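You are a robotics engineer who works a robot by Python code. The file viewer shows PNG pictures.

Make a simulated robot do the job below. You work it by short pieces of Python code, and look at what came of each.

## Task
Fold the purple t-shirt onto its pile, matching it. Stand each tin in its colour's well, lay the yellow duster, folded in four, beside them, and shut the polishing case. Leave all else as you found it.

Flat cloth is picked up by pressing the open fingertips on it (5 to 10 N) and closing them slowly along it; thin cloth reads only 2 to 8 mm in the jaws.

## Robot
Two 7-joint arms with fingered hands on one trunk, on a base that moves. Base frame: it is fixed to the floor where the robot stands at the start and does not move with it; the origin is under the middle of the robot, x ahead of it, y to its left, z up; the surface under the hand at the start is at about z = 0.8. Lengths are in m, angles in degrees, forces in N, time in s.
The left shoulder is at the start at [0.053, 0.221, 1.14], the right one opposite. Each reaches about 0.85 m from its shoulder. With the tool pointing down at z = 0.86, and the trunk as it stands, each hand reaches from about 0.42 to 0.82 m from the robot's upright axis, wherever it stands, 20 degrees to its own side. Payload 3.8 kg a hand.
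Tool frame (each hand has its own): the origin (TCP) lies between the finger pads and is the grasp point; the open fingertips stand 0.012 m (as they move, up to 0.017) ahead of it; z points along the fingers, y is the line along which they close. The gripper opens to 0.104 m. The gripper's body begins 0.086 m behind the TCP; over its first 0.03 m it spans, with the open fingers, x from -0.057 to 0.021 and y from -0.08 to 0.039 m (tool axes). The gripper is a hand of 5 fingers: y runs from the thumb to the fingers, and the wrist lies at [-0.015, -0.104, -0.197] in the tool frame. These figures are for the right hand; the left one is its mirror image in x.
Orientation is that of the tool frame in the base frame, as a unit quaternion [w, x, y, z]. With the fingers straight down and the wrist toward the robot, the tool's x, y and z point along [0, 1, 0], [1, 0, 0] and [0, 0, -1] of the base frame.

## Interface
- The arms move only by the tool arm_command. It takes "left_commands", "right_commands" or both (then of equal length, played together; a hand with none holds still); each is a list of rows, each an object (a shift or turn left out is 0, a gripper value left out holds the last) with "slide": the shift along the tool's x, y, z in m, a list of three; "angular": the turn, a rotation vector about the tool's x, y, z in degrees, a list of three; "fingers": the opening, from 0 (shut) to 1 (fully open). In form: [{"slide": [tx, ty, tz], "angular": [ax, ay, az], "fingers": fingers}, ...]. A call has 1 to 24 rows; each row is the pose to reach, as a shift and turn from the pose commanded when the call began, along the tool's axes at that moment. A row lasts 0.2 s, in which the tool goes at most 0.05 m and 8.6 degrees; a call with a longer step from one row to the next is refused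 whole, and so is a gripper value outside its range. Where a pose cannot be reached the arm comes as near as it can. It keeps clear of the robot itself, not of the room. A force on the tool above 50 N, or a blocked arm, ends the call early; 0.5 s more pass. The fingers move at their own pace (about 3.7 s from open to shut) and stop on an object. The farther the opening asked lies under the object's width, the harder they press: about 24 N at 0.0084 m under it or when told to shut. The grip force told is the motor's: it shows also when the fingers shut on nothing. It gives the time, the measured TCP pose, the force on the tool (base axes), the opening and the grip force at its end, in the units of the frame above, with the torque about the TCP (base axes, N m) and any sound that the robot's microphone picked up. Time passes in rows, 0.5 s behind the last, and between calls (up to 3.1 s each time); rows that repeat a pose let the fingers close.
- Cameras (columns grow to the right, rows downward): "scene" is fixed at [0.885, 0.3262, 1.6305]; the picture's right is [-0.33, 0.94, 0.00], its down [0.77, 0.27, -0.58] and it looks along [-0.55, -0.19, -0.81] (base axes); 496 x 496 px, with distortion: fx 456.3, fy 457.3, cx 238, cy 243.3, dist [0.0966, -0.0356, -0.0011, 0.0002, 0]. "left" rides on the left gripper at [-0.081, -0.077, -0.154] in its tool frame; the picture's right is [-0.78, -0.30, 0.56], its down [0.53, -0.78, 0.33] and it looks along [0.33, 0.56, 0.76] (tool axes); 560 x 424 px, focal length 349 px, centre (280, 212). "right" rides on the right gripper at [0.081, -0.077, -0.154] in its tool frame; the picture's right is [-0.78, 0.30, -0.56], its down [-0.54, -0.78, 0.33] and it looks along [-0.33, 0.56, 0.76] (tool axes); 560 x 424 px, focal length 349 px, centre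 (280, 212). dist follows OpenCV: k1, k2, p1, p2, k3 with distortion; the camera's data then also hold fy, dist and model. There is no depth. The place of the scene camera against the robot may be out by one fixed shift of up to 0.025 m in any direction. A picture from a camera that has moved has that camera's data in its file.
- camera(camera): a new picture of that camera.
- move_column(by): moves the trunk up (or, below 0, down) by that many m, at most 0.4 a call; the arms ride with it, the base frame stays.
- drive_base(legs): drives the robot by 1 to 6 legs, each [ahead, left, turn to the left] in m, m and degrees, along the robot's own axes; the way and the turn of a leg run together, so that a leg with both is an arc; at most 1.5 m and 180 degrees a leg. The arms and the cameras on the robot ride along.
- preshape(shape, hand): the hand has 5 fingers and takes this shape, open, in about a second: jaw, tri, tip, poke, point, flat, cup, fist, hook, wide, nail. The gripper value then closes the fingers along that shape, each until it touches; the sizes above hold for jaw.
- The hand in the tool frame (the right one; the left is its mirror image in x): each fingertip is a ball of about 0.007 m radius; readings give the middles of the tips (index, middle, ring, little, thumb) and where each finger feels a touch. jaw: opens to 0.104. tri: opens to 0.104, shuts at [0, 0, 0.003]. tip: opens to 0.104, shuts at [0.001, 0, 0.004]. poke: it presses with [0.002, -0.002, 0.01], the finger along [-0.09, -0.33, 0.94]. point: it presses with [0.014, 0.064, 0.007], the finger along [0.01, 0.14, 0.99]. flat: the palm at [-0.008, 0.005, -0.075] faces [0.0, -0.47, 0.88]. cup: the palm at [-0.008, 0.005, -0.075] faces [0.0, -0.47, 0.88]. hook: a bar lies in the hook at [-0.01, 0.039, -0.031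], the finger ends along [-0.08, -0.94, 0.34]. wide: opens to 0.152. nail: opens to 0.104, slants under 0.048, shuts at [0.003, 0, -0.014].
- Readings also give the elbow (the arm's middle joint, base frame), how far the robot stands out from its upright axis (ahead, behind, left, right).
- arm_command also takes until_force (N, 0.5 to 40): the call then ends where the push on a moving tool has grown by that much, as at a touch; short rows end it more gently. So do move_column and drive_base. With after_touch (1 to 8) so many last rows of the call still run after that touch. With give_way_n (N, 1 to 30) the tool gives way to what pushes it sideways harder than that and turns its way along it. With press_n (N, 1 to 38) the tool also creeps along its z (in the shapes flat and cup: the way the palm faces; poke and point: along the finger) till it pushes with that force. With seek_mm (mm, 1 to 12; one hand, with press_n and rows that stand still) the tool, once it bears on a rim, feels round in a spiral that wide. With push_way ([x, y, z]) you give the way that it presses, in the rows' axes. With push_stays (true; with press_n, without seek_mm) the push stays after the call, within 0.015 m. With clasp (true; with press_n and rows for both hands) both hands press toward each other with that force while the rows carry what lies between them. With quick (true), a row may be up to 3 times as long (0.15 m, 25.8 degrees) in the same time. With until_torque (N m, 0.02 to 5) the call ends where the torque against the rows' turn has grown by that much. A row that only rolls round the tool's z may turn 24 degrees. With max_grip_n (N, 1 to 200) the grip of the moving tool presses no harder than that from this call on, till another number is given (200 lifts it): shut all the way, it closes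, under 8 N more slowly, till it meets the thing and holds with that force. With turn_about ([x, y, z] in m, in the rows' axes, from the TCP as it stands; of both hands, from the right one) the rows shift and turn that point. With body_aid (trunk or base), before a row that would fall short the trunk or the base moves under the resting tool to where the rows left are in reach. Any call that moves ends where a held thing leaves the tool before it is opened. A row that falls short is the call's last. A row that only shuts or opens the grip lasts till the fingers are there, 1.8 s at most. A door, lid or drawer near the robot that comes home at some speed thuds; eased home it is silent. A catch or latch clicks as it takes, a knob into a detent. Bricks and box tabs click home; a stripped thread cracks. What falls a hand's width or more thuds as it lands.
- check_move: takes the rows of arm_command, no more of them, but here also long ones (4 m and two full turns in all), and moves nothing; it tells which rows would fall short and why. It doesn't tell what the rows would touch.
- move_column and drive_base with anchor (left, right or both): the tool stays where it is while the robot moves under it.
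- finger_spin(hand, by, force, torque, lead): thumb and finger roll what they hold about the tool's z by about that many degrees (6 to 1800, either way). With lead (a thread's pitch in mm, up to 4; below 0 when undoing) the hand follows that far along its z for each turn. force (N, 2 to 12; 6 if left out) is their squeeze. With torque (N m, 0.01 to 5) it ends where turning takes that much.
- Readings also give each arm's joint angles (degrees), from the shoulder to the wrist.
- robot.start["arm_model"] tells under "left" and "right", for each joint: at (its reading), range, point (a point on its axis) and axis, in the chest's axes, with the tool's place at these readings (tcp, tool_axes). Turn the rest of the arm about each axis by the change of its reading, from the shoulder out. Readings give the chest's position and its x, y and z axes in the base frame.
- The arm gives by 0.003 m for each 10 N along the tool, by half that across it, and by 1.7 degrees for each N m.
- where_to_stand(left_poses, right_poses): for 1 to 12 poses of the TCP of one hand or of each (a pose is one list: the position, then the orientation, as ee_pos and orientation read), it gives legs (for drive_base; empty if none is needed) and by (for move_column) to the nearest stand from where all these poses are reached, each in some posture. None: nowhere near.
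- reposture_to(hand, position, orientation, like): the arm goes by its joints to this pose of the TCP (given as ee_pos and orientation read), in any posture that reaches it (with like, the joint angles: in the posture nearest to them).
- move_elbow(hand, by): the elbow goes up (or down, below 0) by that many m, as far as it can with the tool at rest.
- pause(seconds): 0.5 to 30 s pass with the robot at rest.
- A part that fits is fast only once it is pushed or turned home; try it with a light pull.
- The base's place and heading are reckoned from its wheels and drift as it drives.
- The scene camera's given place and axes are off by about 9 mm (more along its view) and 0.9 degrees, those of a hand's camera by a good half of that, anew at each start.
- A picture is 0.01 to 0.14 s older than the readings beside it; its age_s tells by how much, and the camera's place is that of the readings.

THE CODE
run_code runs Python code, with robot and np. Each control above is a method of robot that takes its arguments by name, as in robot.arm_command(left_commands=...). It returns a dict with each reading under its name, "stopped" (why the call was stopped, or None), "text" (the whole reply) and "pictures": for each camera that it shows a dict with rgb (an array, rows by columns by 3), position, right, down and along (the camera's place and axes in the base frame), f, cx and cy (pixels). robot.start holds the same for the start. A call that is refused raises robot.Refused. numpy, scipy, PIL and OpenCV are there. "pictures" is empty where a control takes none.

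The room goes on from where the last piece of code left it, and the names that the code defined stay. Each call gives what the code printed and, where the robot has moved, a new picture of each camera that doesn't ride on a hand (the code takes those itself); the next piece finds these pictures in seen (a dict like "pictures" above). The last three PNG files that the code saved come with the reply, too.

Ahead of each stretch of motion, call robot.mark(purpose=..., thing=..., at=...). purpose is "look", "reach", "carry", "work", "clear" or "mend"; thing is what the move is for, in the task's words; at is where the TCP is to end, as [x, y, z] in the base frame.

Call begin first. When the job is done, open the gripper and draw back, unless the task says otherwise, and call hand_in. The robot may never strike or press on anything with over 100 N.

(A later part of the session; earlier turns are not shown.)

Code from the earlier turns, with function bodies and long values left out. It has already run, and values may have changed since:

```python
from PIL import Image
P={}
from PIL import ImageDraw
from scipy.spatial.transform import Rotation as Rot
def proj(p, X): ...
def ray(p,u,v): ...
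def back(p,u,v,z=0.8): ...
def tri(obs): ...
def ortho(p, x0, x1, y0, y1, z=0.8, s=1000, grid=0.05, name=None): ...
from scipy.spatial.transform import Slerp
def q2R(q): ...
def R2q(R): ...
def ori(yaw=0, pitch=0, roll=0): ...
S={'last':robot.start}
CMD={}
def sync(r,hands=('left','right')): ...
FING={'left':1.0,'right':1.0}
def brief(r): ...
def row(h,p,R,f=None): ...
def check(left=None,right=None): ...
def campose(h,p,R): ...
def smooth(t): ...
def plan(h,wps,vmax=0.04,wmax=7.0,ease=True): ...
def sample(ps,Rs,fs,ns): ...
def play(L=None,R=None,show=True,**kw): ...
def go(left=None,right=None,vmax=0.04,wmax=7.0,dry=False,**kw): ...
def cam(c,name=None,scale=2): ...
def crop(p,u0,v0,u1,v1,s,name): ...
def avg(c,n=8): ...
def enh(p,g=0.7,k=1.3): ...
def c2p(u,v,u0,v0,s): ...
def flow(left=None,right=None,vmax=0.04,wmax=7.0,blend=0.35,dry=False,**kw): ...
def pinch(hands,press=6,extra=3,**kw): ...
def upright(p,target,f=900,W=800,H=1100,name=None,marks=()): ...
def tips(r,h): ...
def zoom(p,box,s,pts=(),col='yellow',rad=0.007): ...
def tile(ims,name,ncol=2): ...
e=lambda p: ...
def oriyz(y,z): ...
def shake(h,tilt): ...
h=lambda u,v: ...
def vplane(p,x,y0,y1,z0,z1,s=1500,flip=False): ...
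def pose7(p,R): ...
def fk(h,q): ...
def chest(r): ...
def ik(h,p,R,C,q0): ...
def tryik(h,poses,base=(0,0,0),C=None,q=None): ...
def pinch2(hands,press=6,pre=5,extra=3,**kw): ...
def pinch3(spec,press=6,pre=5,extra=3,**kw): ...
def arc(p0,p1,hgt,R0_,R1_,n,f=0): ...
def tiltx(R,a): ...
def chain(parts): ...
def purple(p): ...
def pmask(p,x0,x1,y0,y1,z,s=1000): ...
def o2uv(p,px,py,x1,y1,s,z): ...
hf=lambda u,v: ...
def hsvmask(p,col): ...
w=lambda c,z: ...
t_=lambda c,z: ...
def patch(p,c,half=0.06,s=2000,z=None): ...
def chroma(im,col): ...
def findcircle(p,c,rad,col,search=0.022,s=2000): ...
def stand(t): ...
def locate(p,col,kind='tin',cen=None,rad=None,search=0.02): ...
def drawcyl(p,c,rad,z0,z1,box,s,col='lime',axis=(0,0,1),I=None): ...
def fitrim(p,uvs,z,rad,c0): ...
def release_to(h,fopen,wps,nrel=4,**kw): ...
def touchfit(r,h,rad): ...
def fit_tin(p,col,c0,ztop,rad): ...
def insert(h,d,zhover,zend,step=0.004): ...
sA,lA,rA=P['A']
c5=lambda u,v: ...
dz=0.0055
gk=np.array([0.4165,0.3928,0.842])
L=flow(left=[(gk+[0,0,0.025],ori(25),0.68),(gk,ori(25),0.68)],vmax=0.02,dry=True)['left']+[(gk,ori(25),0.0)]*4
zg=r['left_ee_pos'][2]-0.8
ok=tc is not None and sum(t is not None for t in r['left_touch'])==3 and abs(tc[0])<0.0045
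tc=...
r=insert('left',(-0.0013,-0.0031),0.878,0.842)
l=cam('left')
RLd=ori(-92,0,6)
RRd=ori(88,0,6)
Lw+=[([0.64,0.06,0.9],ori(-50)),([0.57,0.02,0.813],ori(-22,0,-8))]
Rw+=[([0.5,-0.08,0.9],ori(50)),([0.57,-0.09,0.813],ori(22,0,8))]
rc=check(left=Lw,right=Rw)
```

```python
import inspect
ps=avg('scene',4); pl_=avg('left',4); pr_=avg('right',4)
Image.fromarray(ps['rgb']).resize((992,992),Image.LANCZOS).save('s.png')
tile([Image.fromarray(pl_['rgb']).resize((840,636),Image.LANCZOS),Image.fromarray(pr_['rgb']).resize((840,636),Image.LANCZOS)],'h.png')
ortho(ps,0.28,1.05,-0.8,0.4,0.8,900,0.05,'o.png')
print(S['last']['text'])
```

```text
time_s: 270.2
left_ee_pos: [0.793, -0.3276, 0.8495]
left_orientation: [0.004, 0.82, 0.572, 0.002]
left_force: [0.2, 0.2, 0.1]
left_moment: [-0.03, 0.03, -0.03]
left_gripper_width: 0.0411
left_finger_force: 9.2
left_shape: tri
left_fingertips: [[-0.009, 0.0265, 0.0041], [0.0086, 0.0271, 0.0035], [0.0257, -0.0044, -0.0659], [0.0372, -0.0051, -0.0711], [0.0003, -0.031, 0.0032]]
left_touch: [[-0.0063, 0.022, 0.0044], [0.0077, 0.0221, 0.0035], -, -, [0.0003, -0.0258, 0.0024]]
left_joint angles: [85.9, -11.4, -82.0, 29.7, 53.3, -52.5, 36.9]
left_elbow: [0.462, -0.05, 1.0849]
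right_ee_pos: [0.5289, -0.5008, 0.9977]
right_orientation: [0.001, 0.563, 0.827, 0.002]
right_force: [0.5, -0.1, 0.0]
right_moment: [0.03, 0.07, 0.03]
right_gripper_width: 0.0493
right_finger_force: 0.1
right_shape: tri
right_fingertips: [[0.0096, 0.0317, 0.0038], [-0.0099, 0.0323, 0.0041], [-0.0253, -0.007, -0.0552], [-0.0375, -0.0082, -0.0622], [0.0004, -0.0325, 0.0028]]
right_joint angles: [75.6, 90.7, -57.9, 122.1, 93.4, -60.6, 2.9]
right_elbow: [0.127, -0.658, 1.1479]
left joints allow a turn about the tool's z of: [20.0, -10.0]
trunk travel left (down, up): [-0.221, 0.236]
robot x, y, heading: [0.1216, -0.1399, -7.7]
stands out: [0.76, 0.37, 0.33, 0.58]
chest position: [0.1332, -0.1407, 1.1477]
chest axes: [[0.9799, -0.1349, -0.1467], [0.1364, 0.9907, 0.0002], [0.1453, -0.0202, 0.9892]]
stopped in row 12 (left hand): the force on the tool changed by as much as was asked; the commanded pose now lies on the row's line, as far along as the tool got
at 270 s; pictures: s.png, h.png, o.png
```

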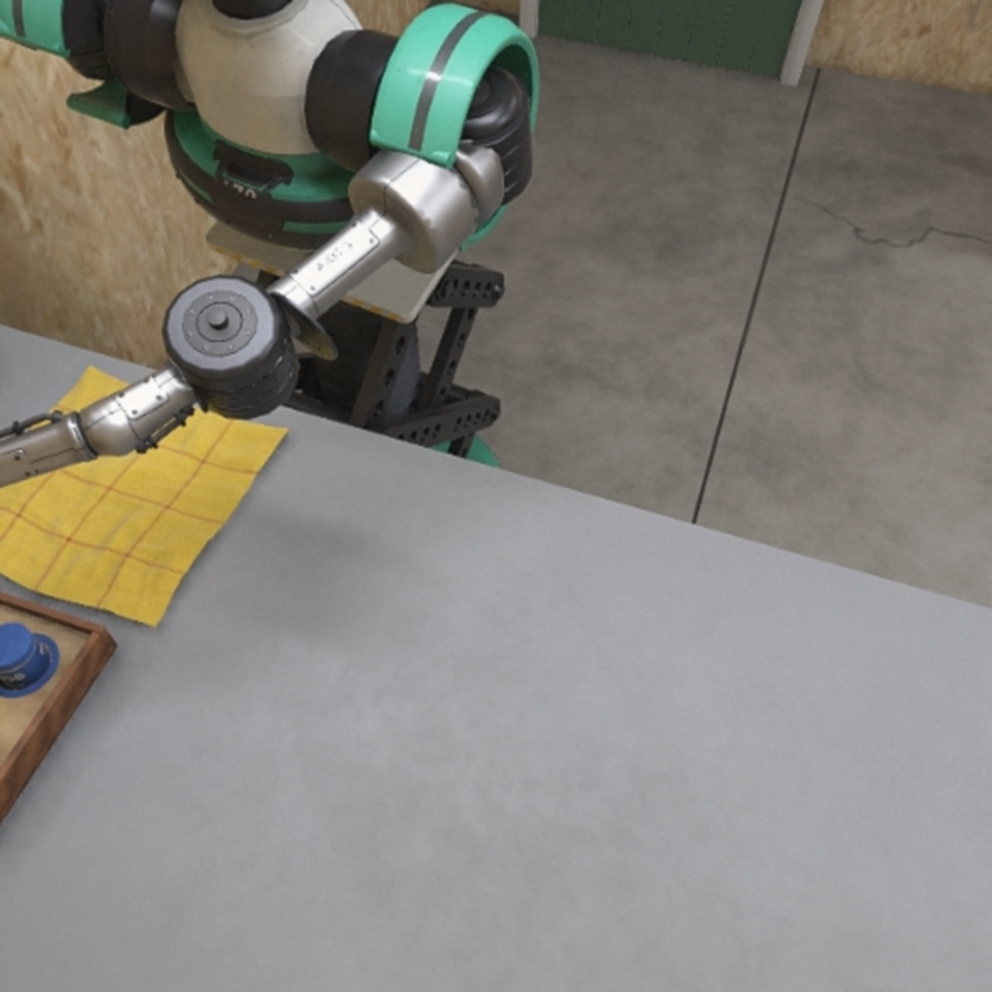

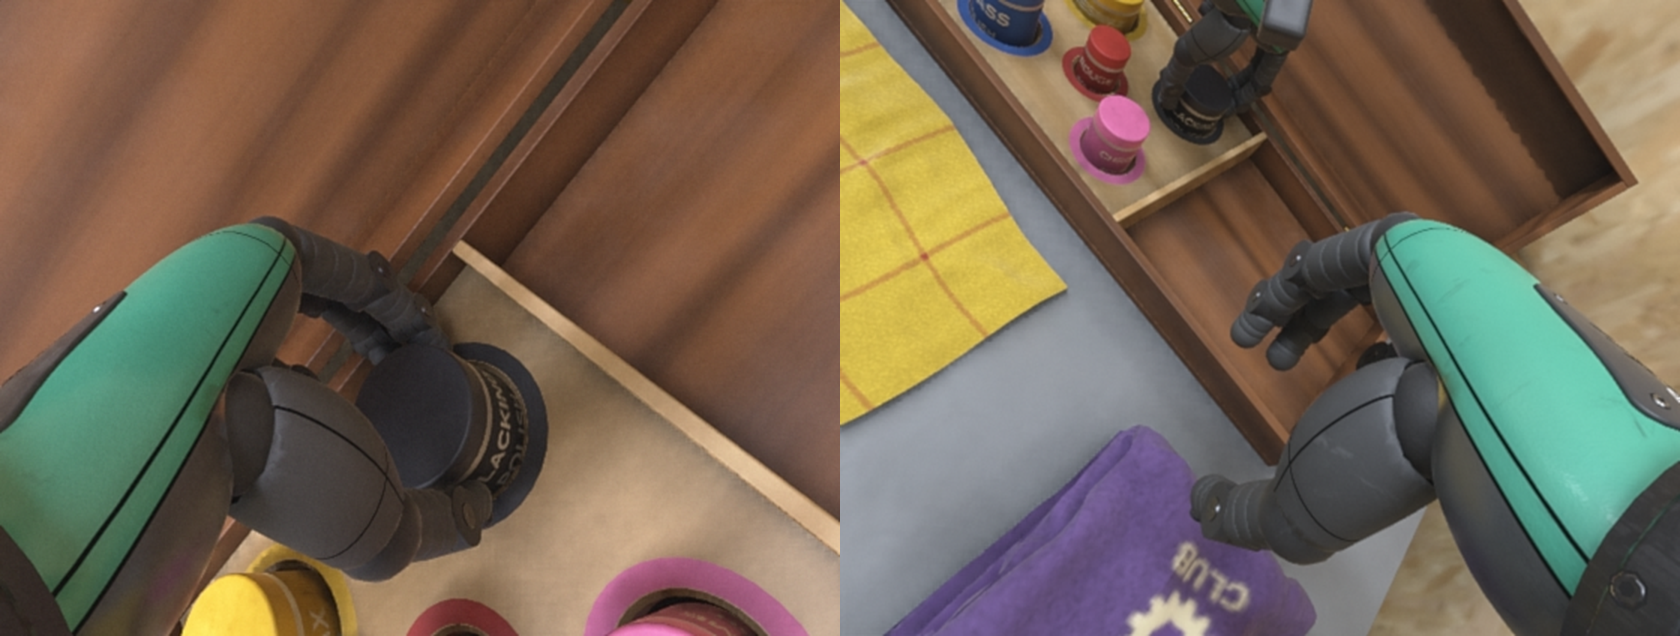

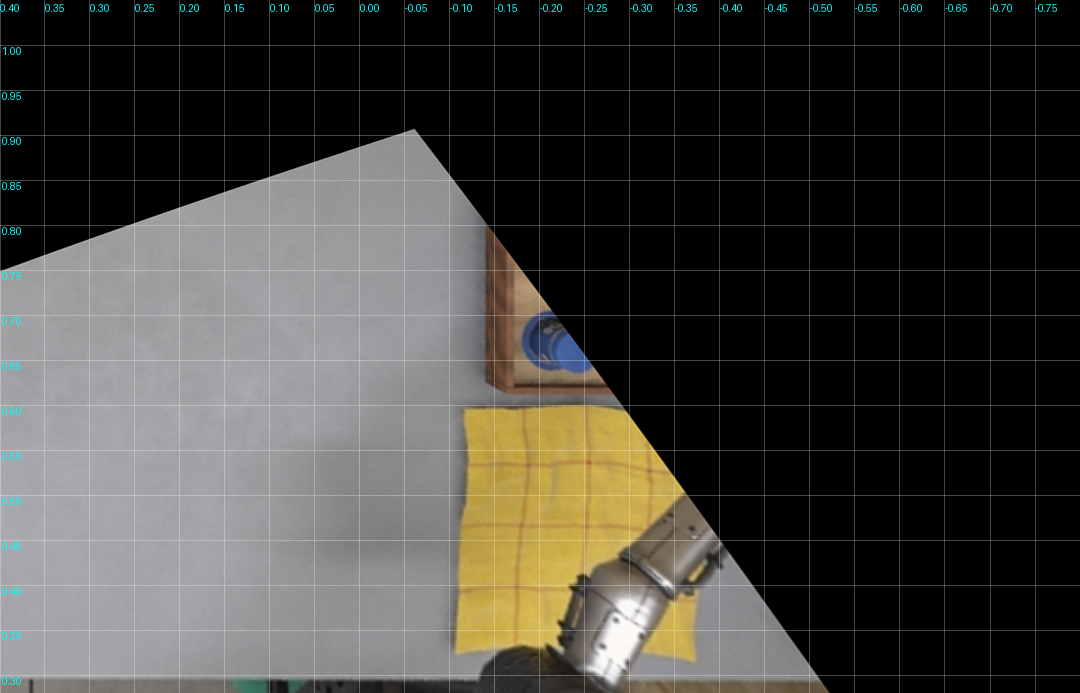

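```python
RLd=ori(-92,0,6); RRd=ori(88,0,6)
Lw=[((0.790,-0.327,0.895),ori(-20),0.52),((0.70,-0.28,0.945),ori(-50),0.32),((0.595,-0.268,0.872),RLd,0.3)]
Rw=[((0.50,-0.47,0.99),ori(30),0.3),((0.42,-0.36,0.94),ori(60,0,3),0.3),((0.355,-0.258,0.872),RRd,0.3)]
sf=dict(FING); FING['left']=0.52
D=flow(left=Lw,right=Rw,dry=True); FING.update(sf)
pL,RL=CMD['left']; pR,RR=CMD['right']
L=[(pL,RL,0.52)]*2+D['left']; R_=D['right']+[D['right'][-1]]*2
print(len(L),len(R_))
r=check(left=L[:24],right=R_[:24])
for w in L: print(np.round(w[0],3),w[2])
```

```text
16 16
every row is in reach
left fingertips at the last pose, as now bent (base frame): [[0.585, -0.293, 0.867], [0.603, -0.295, 0.869], [0.613, -0.265, 0.941], [0.625, -0.263, 0.947], [0.596, -0.237, 0.87]]
right fingertips at the last pose, as now bent (base frame): [[0.348, -0.224, 0.867], [0.366, -0.225, 0.865], [0.386, -0.265, 0.922], [0.398, -0.267, 0.928], [0.354, -0.29, 0.867]]
[ 0.793 -0.328  0.85 ] 0.52
[ 0.793 -0.328  0.85 ] 0.52
[ 0.792 -0.327  0.859] 0.52
[ 0.788 -0.325  0.882] 0.52
[ 0.773 -0.318  0.902] 0.32
[ 0.754 -0.308  0.915] 0.32
[ 0.734 -0.298  0.926] 0.32
[ 0.714 -0.288  0.935] 0.32
[ 0.695 -0.281  0.937] 0.3
[ 0.678 -0.277  0.93 ] 0.3
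[ 0.661 -0.276  0.918] 0.3
[ 0.644 -0.274  0.906] 0.3
[ 0.628 -0.272  0.895] 0.3
[ 0.611 -0.27   0.883] 0.3
[ 0.599 -0.268  0.875] 0.3
[ 0.595 -0.268  0.872] 0.3
at 270 s; pictures: scene
```

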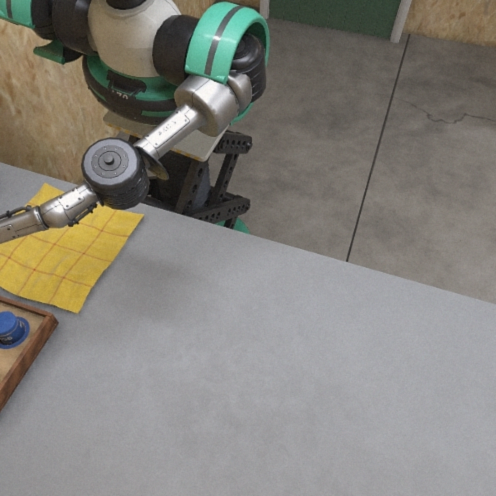

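```python
Lw=[((0.792,-0.3275,0.905),ori(-20),0.52),((0.70,-0.28,0.945),ori(-50),0.32),((0.595,-0.268,0.872),RLd,0.3)]
sf=dict(FING); FING['left']=0.52
D=flow(left=Lw,right=Rw,dry=True); FING.update(sf)
L=[(pL,RL,0.52)]*2+D['left']; R_=D['right']+[D['right'][-1]]*2
robot.mark(purpose='clear',thing='black tin',at=[0.792,-0.3275,0.905])
robot.mark(purpose='reach',thing='yellow duster',at=[0.595,-0.268,0.872])
r=play(L,R_)
ps=avg('scene',3); pl_=avg('left',4); pr_=avg('right',4); P['D0']=(ps,pl_,pr_)
tile([Image.fromarray(pl_['rgb']).resize((840,636),Image.LANCZOS),Image.fromarray(pr_['rgb']).resize((840,636),Image.LANCZOS)],'h.png')
tile([ortho(p,0.30,0.68,-0.45,-0.08,0.801,1500,0.05) for p in (pl_,pr_,ps)],'o.png',3)
```

```text
t 273.9 stopped None
  left [0.5952, -0.2673, 0.8715] y [-0.03 -1.   -0.  ] z [ 0.11 -0.   -0.99] F [0.2, 0.1, 0.4] w 0.0314 g 0.0 J [80.0, 27.3, -79.9, 95.3, 81.0, -56.1, -21.7]
  right [0.356, -0.257, 0.87] y [0.05 1.   0.  ] z [-0.1   0.01 -0.99] F [0.1, -0.1, -0.1] w 0.0314 g 0.1 J [64.2, 70.4, -73.5, 142.8, 92.7, -58.1, -28.8]
  left joints allow a turn about the tool's z of [140.0, -190.0]
  right joints allow a turn about the tool's z of [0.0, -190.0]
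at 274 s; pictures: scene, h.png, o.png
```

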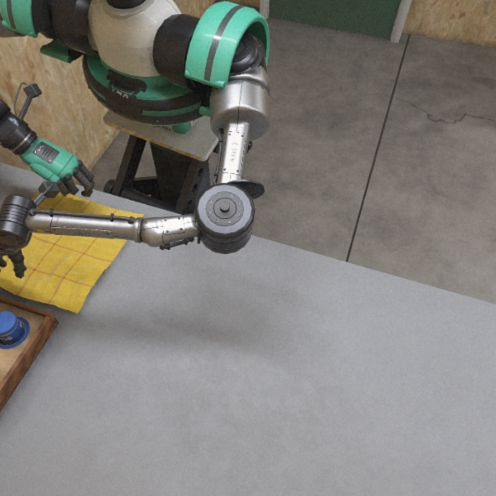

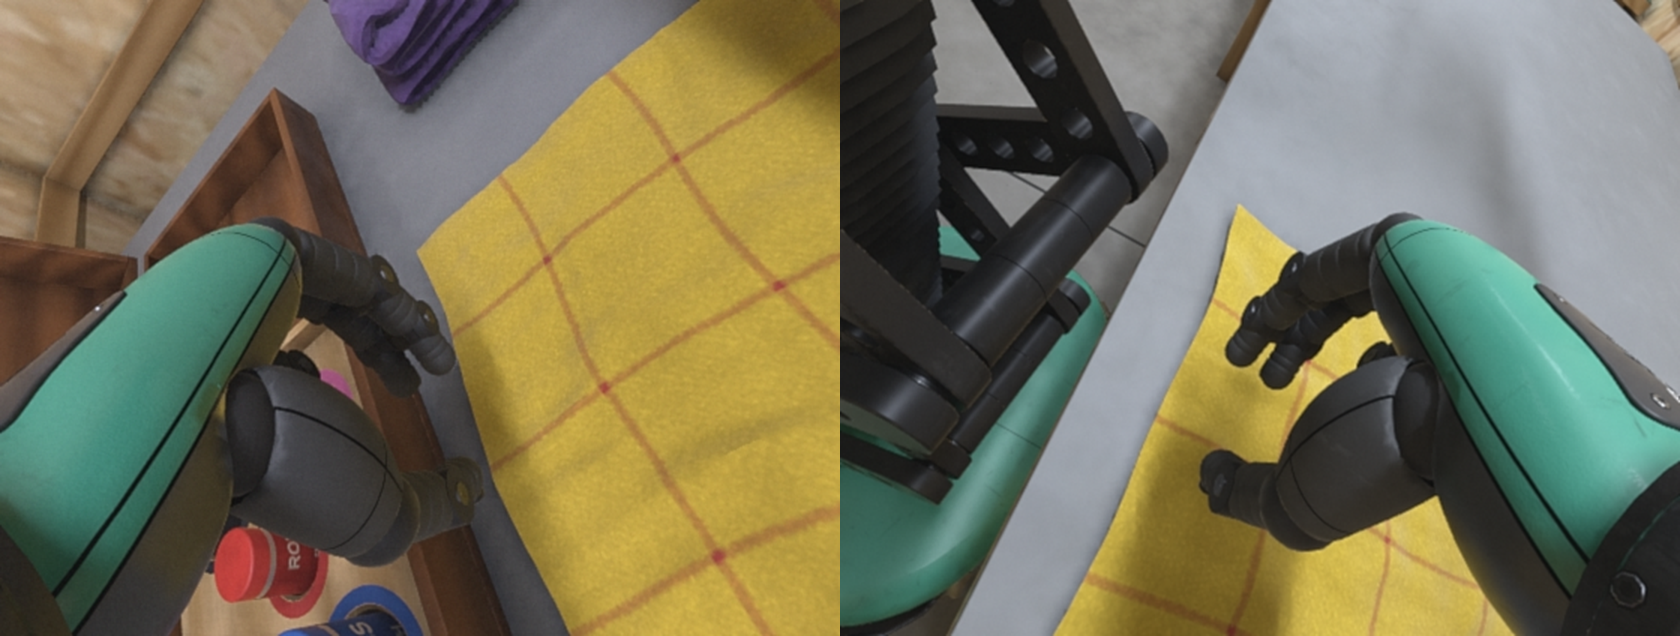

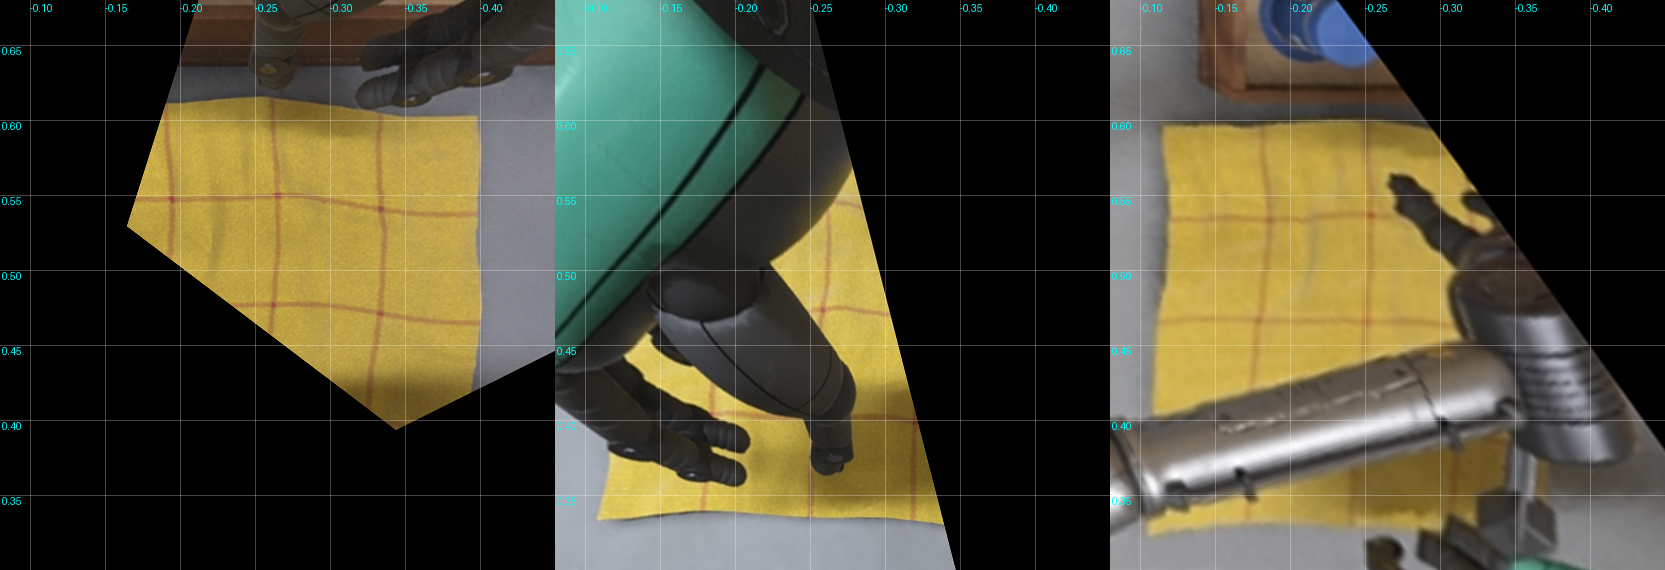

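```python
robot.mark(purpose='reach',thing='yellow duster',at=[0.595,-0.263,0.813])
r=flow(left=[((0.594,-0.263,0.819),RLd,0.3)],right=[((0.359,-0.251,0.819),RRd,0.3)],vmax=0.025,max_grip_n=200)
robot.mark(purpose='work',thing='yellow duster',at=[0.595,-0.263,0.813])
r=pinch3({'left':[0,0,0],'right':[0,0,0]},press=6,pre=6)
print(r['left_touch'],r['right_touch'])
ps=avg('scene',3); pl_=avg('left',4); pr_=avg('right',4); P['D1']=(ps,pl_,pr_)
tile([Image.fromarray(pl_['rgb']).resize((840,636),Image.LANCZOS),Image.fromarray(pr_['rgb']).resize((840,636),Image.LANCZOS)],'h.png')
```

```text
t 275.3 stopped None
  left [0.5936, -0.2628, 0.8195] y [-0.04 -1.   -0.  ] z [ 0.1  -0.   -0.99] F [-0.1, 0.1, 0.4] w 0.0314 g 0.0 J [75.0, 27.2, -81.9, 92.9, 78.4, -51.9, -25.0]
  right [0.3601, -0.2498, 0.8167] y [0.05 1.   0.  ] z [-0.1   0.01 -0.99] F [0.3, -0.1, -0.1] w 0.0314 g 0.1 J [58.5, 66.5, -78.1, 137.8, 84.4, -54.0, -30.8]
  left joints allow a turn about the tool's z of [140.0, -190.0]
  right joints allow a turn about the tool's z of [10.0, -190.0]
t 278.9 stopped stopped in row 10 (left hand): the held thing left the tool; the commanded pose is now the measured one
  left [0.5938, -0.2633, 0.8137] y [-0.04 -1.    0.  ] z [ 0.1  -0.01 -0.99] F [-0.2, 0.1, 0.9] w 0.0097 g 16.5 J [74.4, 27.0, -81.9, 92.4, 78.1, -51.3, -25.5]
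  right [0.3597, -0.2499, 0.8125] y [0.05 1.   0.  ] z [-0.1   0.01 -0.99] F [0.1, -0.1, 0.3] w 0.0113 g 5.7 J [58.0, 66.4, -78.3, 137.5, 83.8, -53.6, -31.0]
  left_mean force [0.03, 0.15, 4.75]
  right_mean force [0.83, 0.06, 4.72]
  left joints allow a turn about the tool's z of [140.0, -130.0]
  right joints allow a turn about the tool's z of [10.0, -190.0]
  stopped in row 10 (left hand) the held thing left the tool; the commanded pose is now the measured one
Traceback (most recent call last):
  File "code91", line 5, in <module>
    print(r['left_touch'],r['right_touch'])
          ~^^^^^^^^^^^^^^
KeyError: 'left_touch'
at 279 s; pictures: scene
```

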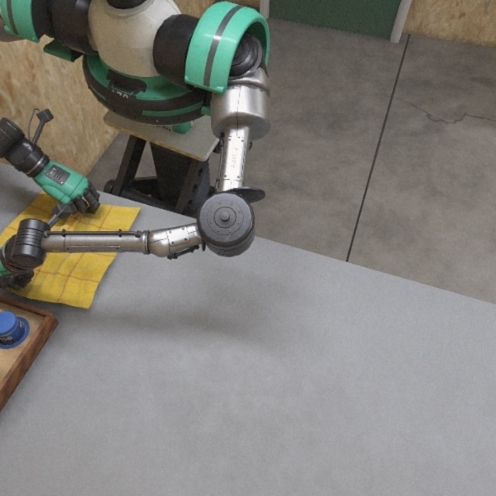

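```python
print(r['text'])
ps=avg('scene',3); pl_=avg('left',4); pr_=avg('right',4); P['D1']=(ps,pl_,pr_)
tile([Image.fromarray(pl_['rgb']).resize((840,636),Image.LANCZOS),Image.fromarray(pr_['rgb']).resize((840,636),Image.LANCZOS)],'h.png')
tile([Image.fromarray(pl_['rgb'][170:380,180:420]).resize((840,735),Image.LANCZOS),Image.fromarray(pr_['rgb'][170:380,140:380]).resize((840,735),Image.LANCZOS)],'z.png')
```

```text
time_s: 278.9
left_ee_pos: [0.5938, -0.2633, 0.8137]
left_orientation: [0.002, 0.999, -0.018, 0.051]
left_force: [-0.2, 0.1, 0.9]
left_mean force: [0.03, 0.15, 4.75]
left_moment: [-0.01, -0.03, -0.01]
left_gripper_width: 0.0097
left_finger_force: 16.5
left_shape: tri
left_fingertips: [[-0.0079, 0.0079, 0.0021], [0.0103, 0.0065, 0.0004], [0.0237, -0.0063, -0.0622], [0.0354, -0.0064, -0.0685], [-0.0011, -0.0001, -0.0014]]
left_joint angles: [74.4, 27.0, -81.9, 92.4, 78.1, -51.3, -25.5]
left_elbow: [0.465, 0.1449, 1.0349]
right_ee_pos: [0.3597, -0.2499, 0.8125]
right_orientation: [-0.05, 0.024, 0.998, 0.002]
right_force: [0.1, -0.1, 0.3]
right_mean force: [0.83, 0.06, 4.72]
right_moment: [0.04, 0.01, -0.01]
right_gripper_width: 0.0113
right_finger_force: 5.7
right_shape: tri
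right_fingertips: [[0.0072, 0.0115, 0.0035], [-0.0089, 0.011, 0.0031], [-0.0252, -0.0067, -0.059], [-0.0356, -0.0089, -0.0646], [-0.0005, -0.0055, 0.0011]]
right_joint angles: [58.0, 66.4, -78.3, 137.5, 83.8, -53.6, -31.0]
right_elbow: [0.2188, -0.634, 1.0541]
left joints allow a turn about the tool's z of: [140.0, -130.0]
right joints allow a turn about the tool's z of: [10.0, -190.0]
trunk travel left (down, up): [-0.221, 0.235]
robot x, y, heading: [0.1215, -0.1399, -7.7]
stands out: [0.54, 0.37, 0.4, 0.54]
chest position: [0.1327, -0.1405, 1.1482]
chest axes: [[0.9801, -0.1349, -0.1459], [0.1364, 0.9907, 0.0001], [0.1445, -0.02, 0.9893]]
stopped in row 10 (left hand): the held thing left the tool; the commanded pose is now the measured one
at 279 s; pictures: h.png, z.png
```

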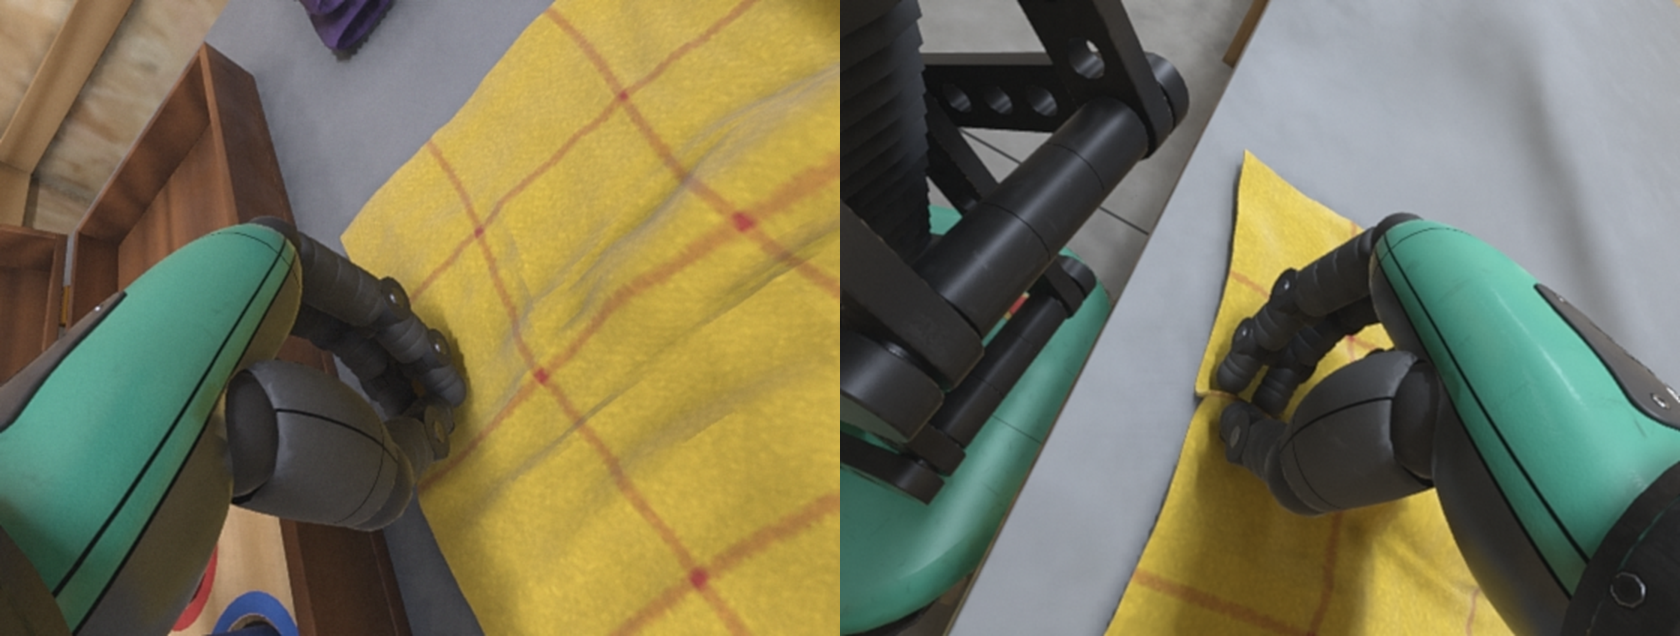

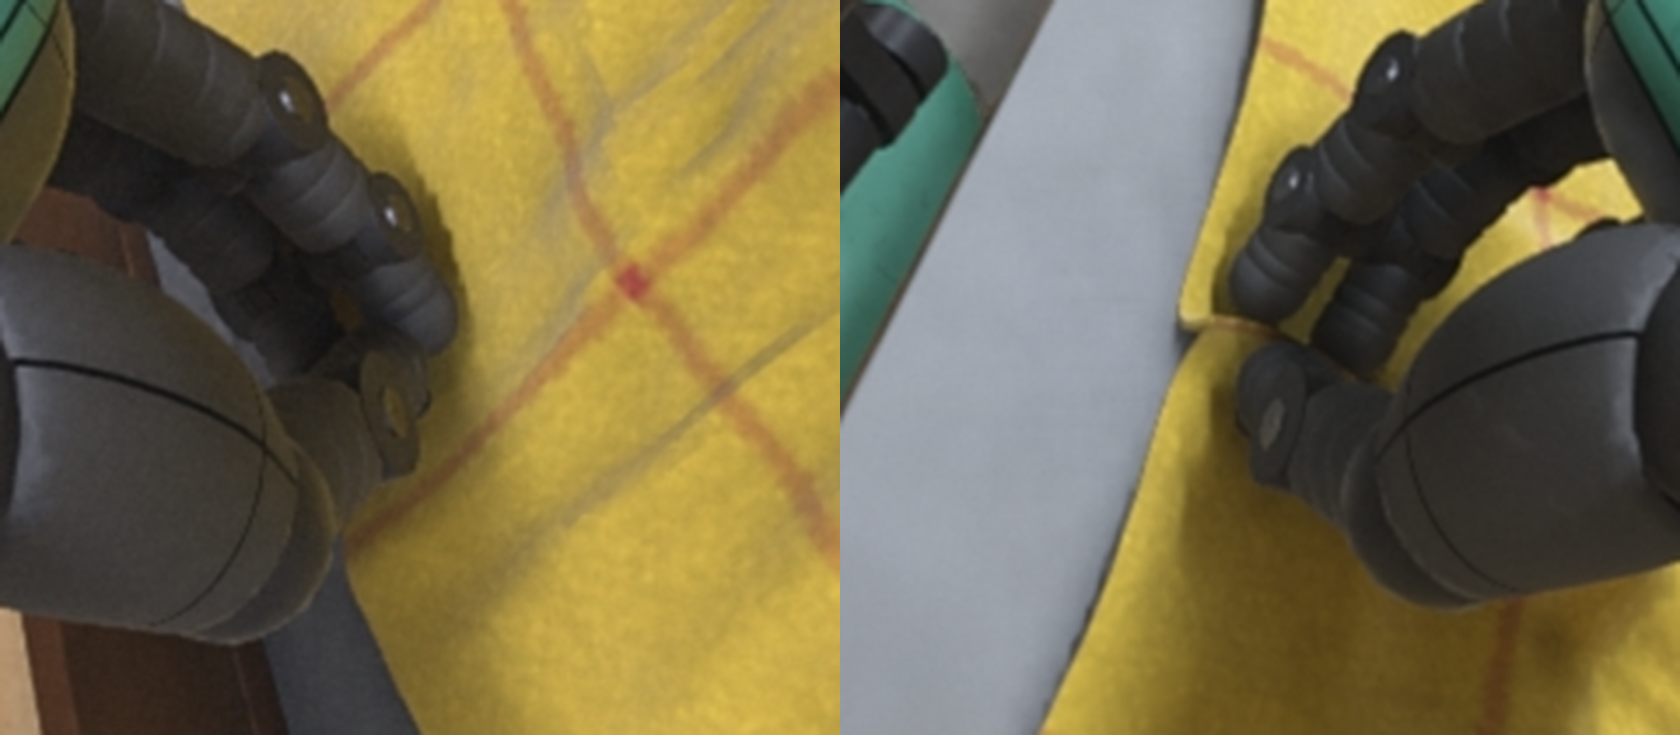

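```python
tile([ortho(p,0.30,0.68,-0.45,-0.08,0.801,1500,0.05) for p in (pl_,pr_,ps)],'o.png',3)
I=ortho(pl_,0.50,0.66,-0.36,-0.16,0.802,5000,0.02)
D_=ImageDraw.Draw(I)
T=tips(r,'left'); print(np.round(T,4))
for t in [T[0],T[1],T[4]]:
    c=((-0.16-t[1])*5000,(0.66-t[0])*5000); D_.ellipse([c[0]-35,c[1]-35,c[0]+35,c[1]+35],outline=(255,0,255))
I.save('z.png')
print(np.round(tips(r,'right'),4))
```

```text
[[ 0.5859 -0.2709  0.8108]
 [ 0.6038 -0.2702  0.8144]
 [ 0.6113 -0.2575  0.878 ]
 [ 0.6223 -0.2578  0.8854]
 [ 0.5926 -0.2632  0.815 ]]
[[ 0.3527 -0.238   0.8098]
 [ 0.3688 -0.2393  0.8085]
 [ 0.3903 -0.2582  0.8687]
 [ 0.4011 -0.2609  0.8732]
 [ 0.3598 -0.2554  0.8113]]
at 279 s; pictures: o.png, z.png
```

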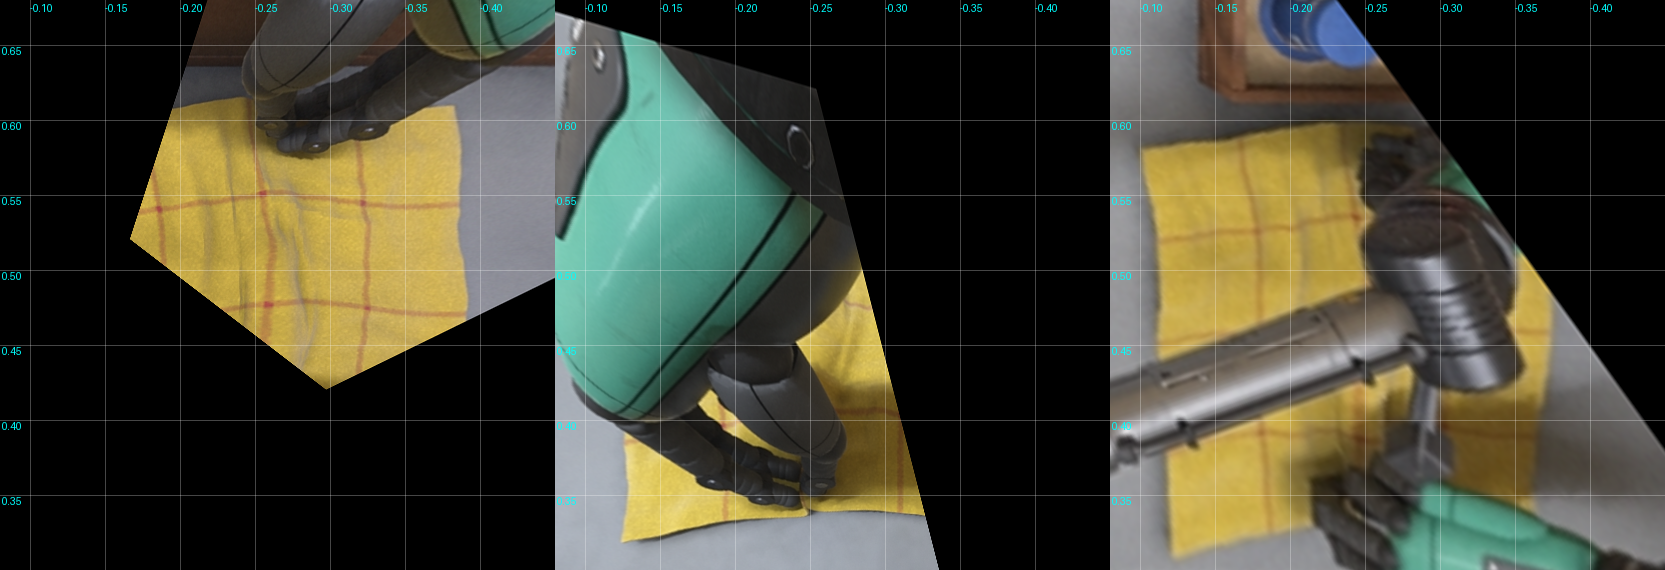

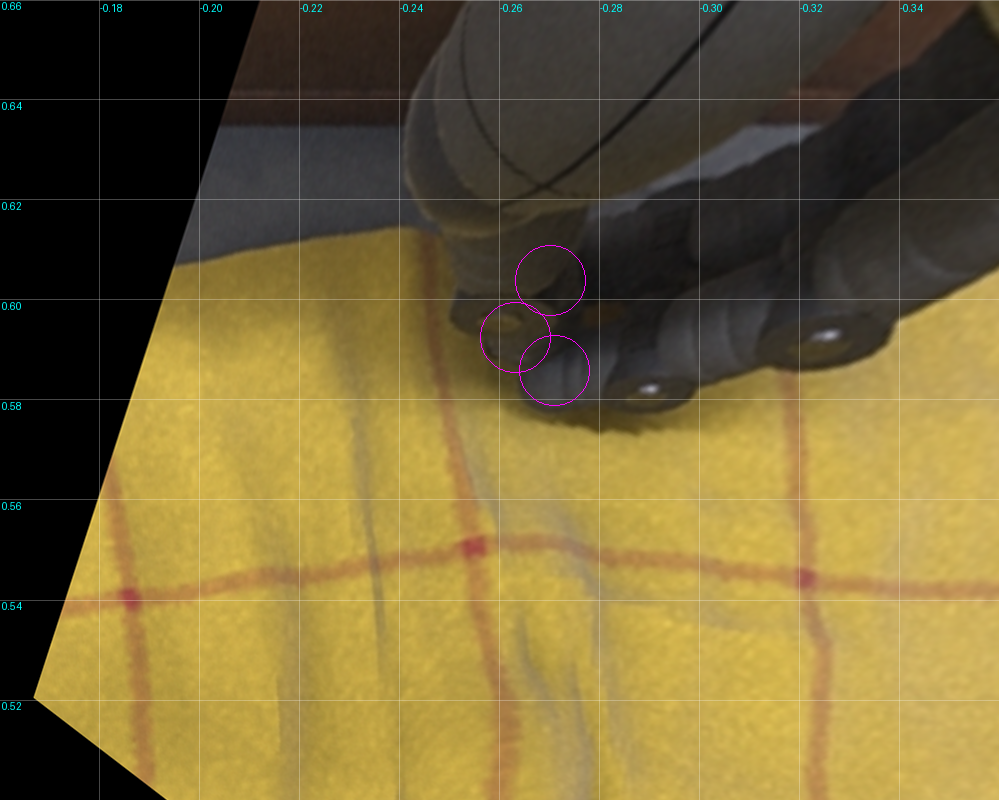

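```python
RL2=ori(-88,2.5,1)
robot.mark(purpose='mend',thing='yellow duster',at=[0.594,-0.247,0.813])
pL,RL=CMD['left']
L=[(pL+[0,0,0.008],RL,0.15),(np.array([0.594,-0.256,0.826]),Slerp([0,1],Rot.concatenate([RL,RL2]))(0.5),0.31),(np.array([0.594,-0.248,0.825]),RL2,0.31),(np.array([0.594,-0.247,0.821]),RL2,0.31),(np.array([0.594,-0.247,0.818]),RL2,0.31)]
r=play(L,None)
print(np.round(tips(r,'left'),4))
pl_=avg('left',3)
I=ortho(pl_,0.50,0.66,-0.36,-0.16,0.802,5000,0.02)
D_=ImageDraw.Draw(I)
T=tips(r,'left')
for t in [T[0],T[1],T[4]]:
    c=((-0.16-t[1])*5000,(0.66-t[0])*5000); D_.ellipse([c[0]-35,c[1]-35,c[0]+35,c[1]+35],outline=(255,0,255))
I.save('z.png')
```

```text
t 280.5 stopped None
  left [0.5942, -0.2474, 0.8176] y [ 0.04 -1.    0.05] z [ 0.02 -0.05 -1.  ] F [0.2, 0.2, 0.4] w 0.0308 g 0.1 J [72.4, 30.6, -79.3, 93.5, 82.0, -50.8, -24.6]
  right [0.36, -0.2496, 0.8134] y [0.05 1.   0.  ] z [-0.1   0.01 -1.  ] F [0.1, 0.3, 2.6] w 0.0069 g 0.7 J [58.0, 66.4, -78.3, 137.5, 83.9, -53.6, -31.1]
  left joints allow a turn about the tool's z of [140.0, -190.0]
[[ 0.5872 -0.2715  0.8142]
 [ 0.6039 -0.2701  0.8153]
 [ 0.6165 -0.2369  0.8731]
 [ 0.6284 -0.2354  0.8801]
 [ 0.5939 -0.2237  0.814 ]]
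at 281 s; pictures: scene, z.png
```

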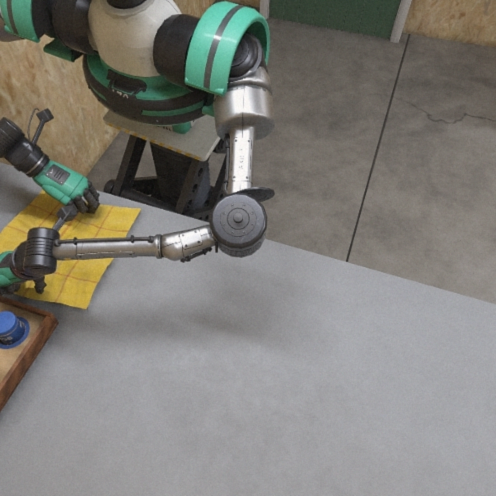

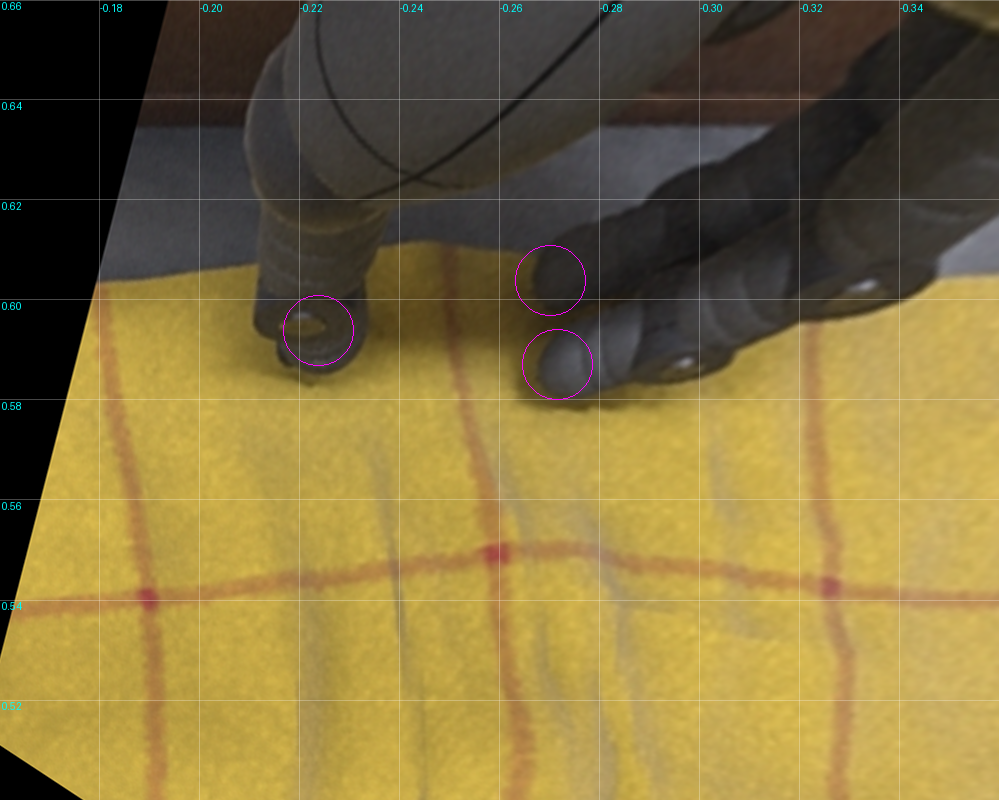

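```python
robot.mark(purpose='work',thing='yellow duster',at=[0.591,-0.250,0.812])
pL=np.array([0.590,-0.250,0.8176]); pR,RR=CMD['right']
fs=[0.31]*5+[0.26,0.21,0.16,0.11,0.0,0,0,0]
L=[(pL,RL2,f) for f in fs]; R_=[(pR,RR,0.0) for f in fs]
r=play(L,R_,press_n=8)
print(r['text'])
ps=avg('scene',3); pl_=avg('left',4); pr_=avg('right',4); P['D2']=(ps,pl_,pr_)
tile([Image.fromarray(pl_['rgb'][170:380,180:420]).resize((840,735),Image.LANCZOS),Image.fromarray(pr_['rgb'][170:380,140:380]).resize((840,735),Image.LANCZOS)],'z.png')
```

```text
t 285.0 stopped None
  left [0.59, -0.2518, 0.812] y [ 0.04 -1.    0.05] z [ 0.02 -0.05 -1.  ] F [-1.6, 0.2, 8.3] w 0.0059 g 24.8 J [71.8, 29.9, -79.7, 93.3, 81.1, -50.3, -24.2]
  right [0.359, -0.2494, 0.8115] y [0.05 1.   0.01] z [-0.1   0.01 -1.  ] F [-0.2, 0.0, 7.9] w 0.0053 g 23.6 J [57.7, 66.4, -78.4, 137.3, 83.7, -53.3, -31.4]
  left_mean force [0.09, 0.34, 6.93]
  right_mean force [-0.17, -0.01, 7.71]
  left joints allow a turn about the tool's z of [140.0, -190.0]
  right joints allow a turn about the tool's z of [20.0, -190.0]
time_s: 285.0
left_ee_pos: [0.59, -0.2518, 0.812]
left_orientation: [0.024, 0.999, 0.018, 0.011]
left_force: [-1.6, 0.2, 8.3]
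left_mean force: [0.09, 0.34, 6.93]
left_moment: [-0.07, 0.03, 0.0]
left_gripper_width: 0.0059
left_finger_force: 24.8
left_shape: tri
left_fingertips: [[-0.0076, 0.008, 0.0024], [0.0113, 0.0023, 0.0017], [0.0241, -0.0048, -0.0657], [0.0371, -0.0054, -0.0703], [-0.0007, -0.0015, -0.0014]]
left_joint angles: [71.8, 29.9, -79.7, 93.3, 81.1, -50.3, -24.2]
left_elbow: [0.458, 0.1591, 1.0281]
right_ee_pos: [0.359, -0.2494, 0.8115]
right_orientation: [-0.049, 0.024, 0.999, 0.004]
right_force: [-0.2, 0.0, 7.9]
right_mean force: [-0.17, -0.01, 7.71]
right_moment: [0.05, -0.02, 0.01]
right_gripper_width: 0.0053
right_finger_force: 23.6
right_shape: tri
right_fingertips: [[0.008, 0.0082, 0.0025], [-0.0106, 0.0083, 0.0023], [-0.0258, -0.0048, -0.0648], [-0.0372, -0.0053, -0.0695], [-0.0007, -0.0036, 0.0007]]
right_joint angles: [57.7, 66.4, -78.4, 137.3, 83.7, -53.3, -31.4]
right_elbow: [0.218, -0.6339, 1.054]
left joints allow a turn about the tool's z of: [140.0, -190.0]
right joints allow a turn about the tool's z of: [20.0, -190.0]
trunk travel left (down, up): [-0.221, 0.235]
robot x, y, heading: [0.1215, -0.1399, -7.7]
stands out: [0.54, 0.37, 0.41, 0.54]
chest position: [0.1317, -0.1401, 1.1482]
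chest axes: [[0.9802, -0.135, -0.1448], [0.1364, 0.9907, -0.0001], [0.1434, -0.0197, 0.9895]]
at 285 s; pictures: scene, z.png
```

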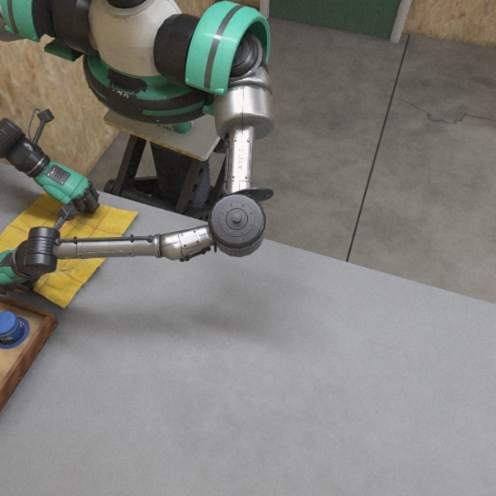

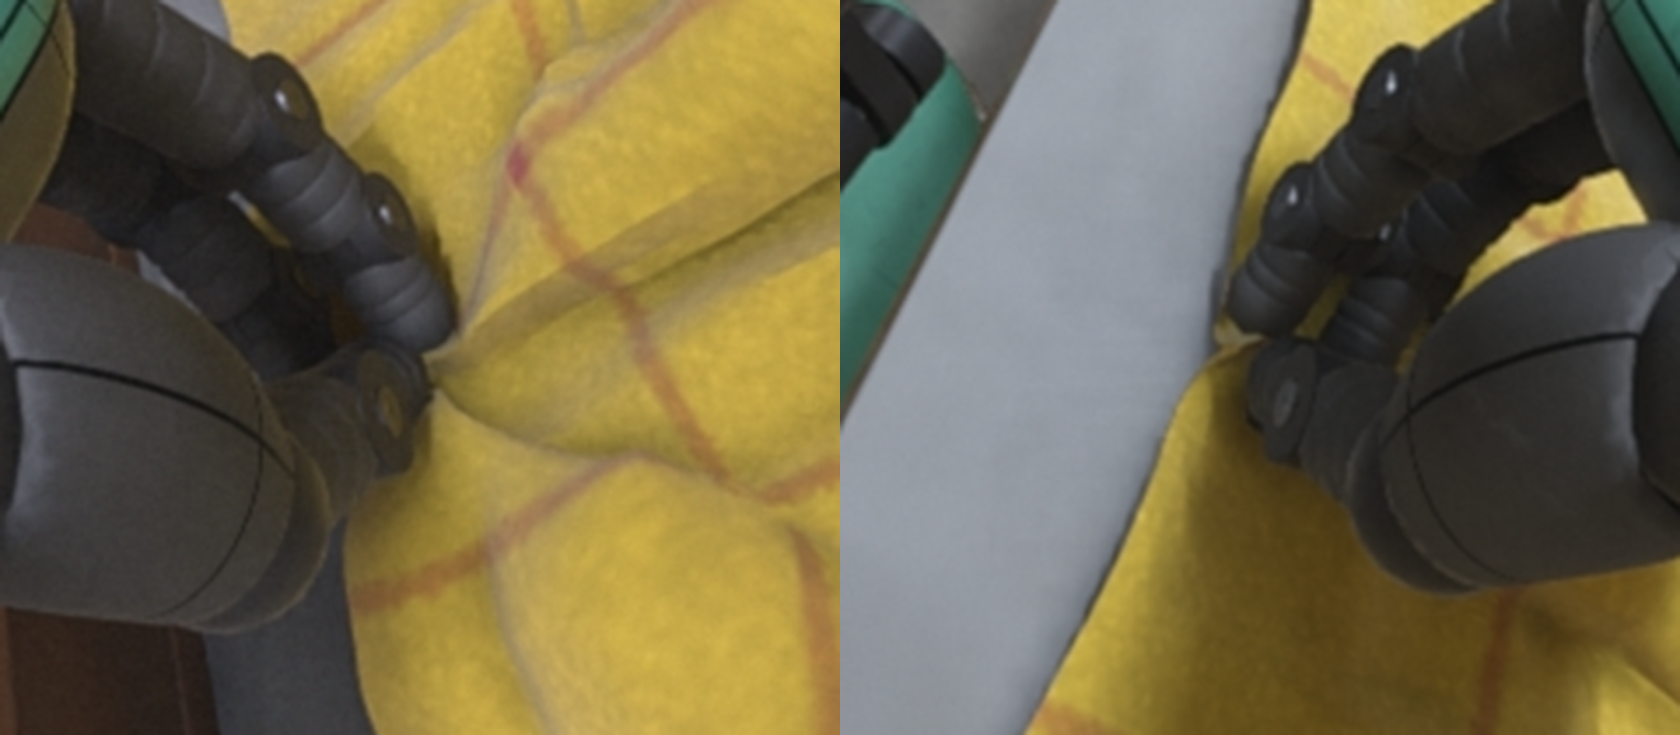

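```python
tile([ortho(p,0.30,0.68,-0.45,-0.08,0.803,1500,0.05) for p in (pl_,pr_,ps)],'o.png',3)
tile([Image.fromarray(pl_['rgb']).resize((840,636),Image.LANCZOS),Image.fromarray(pr_['rgb']).resize((840,636),Image.LANCZOS)],'h.png')
```

```text
at 285 s; pictures: o.png, h.png
```

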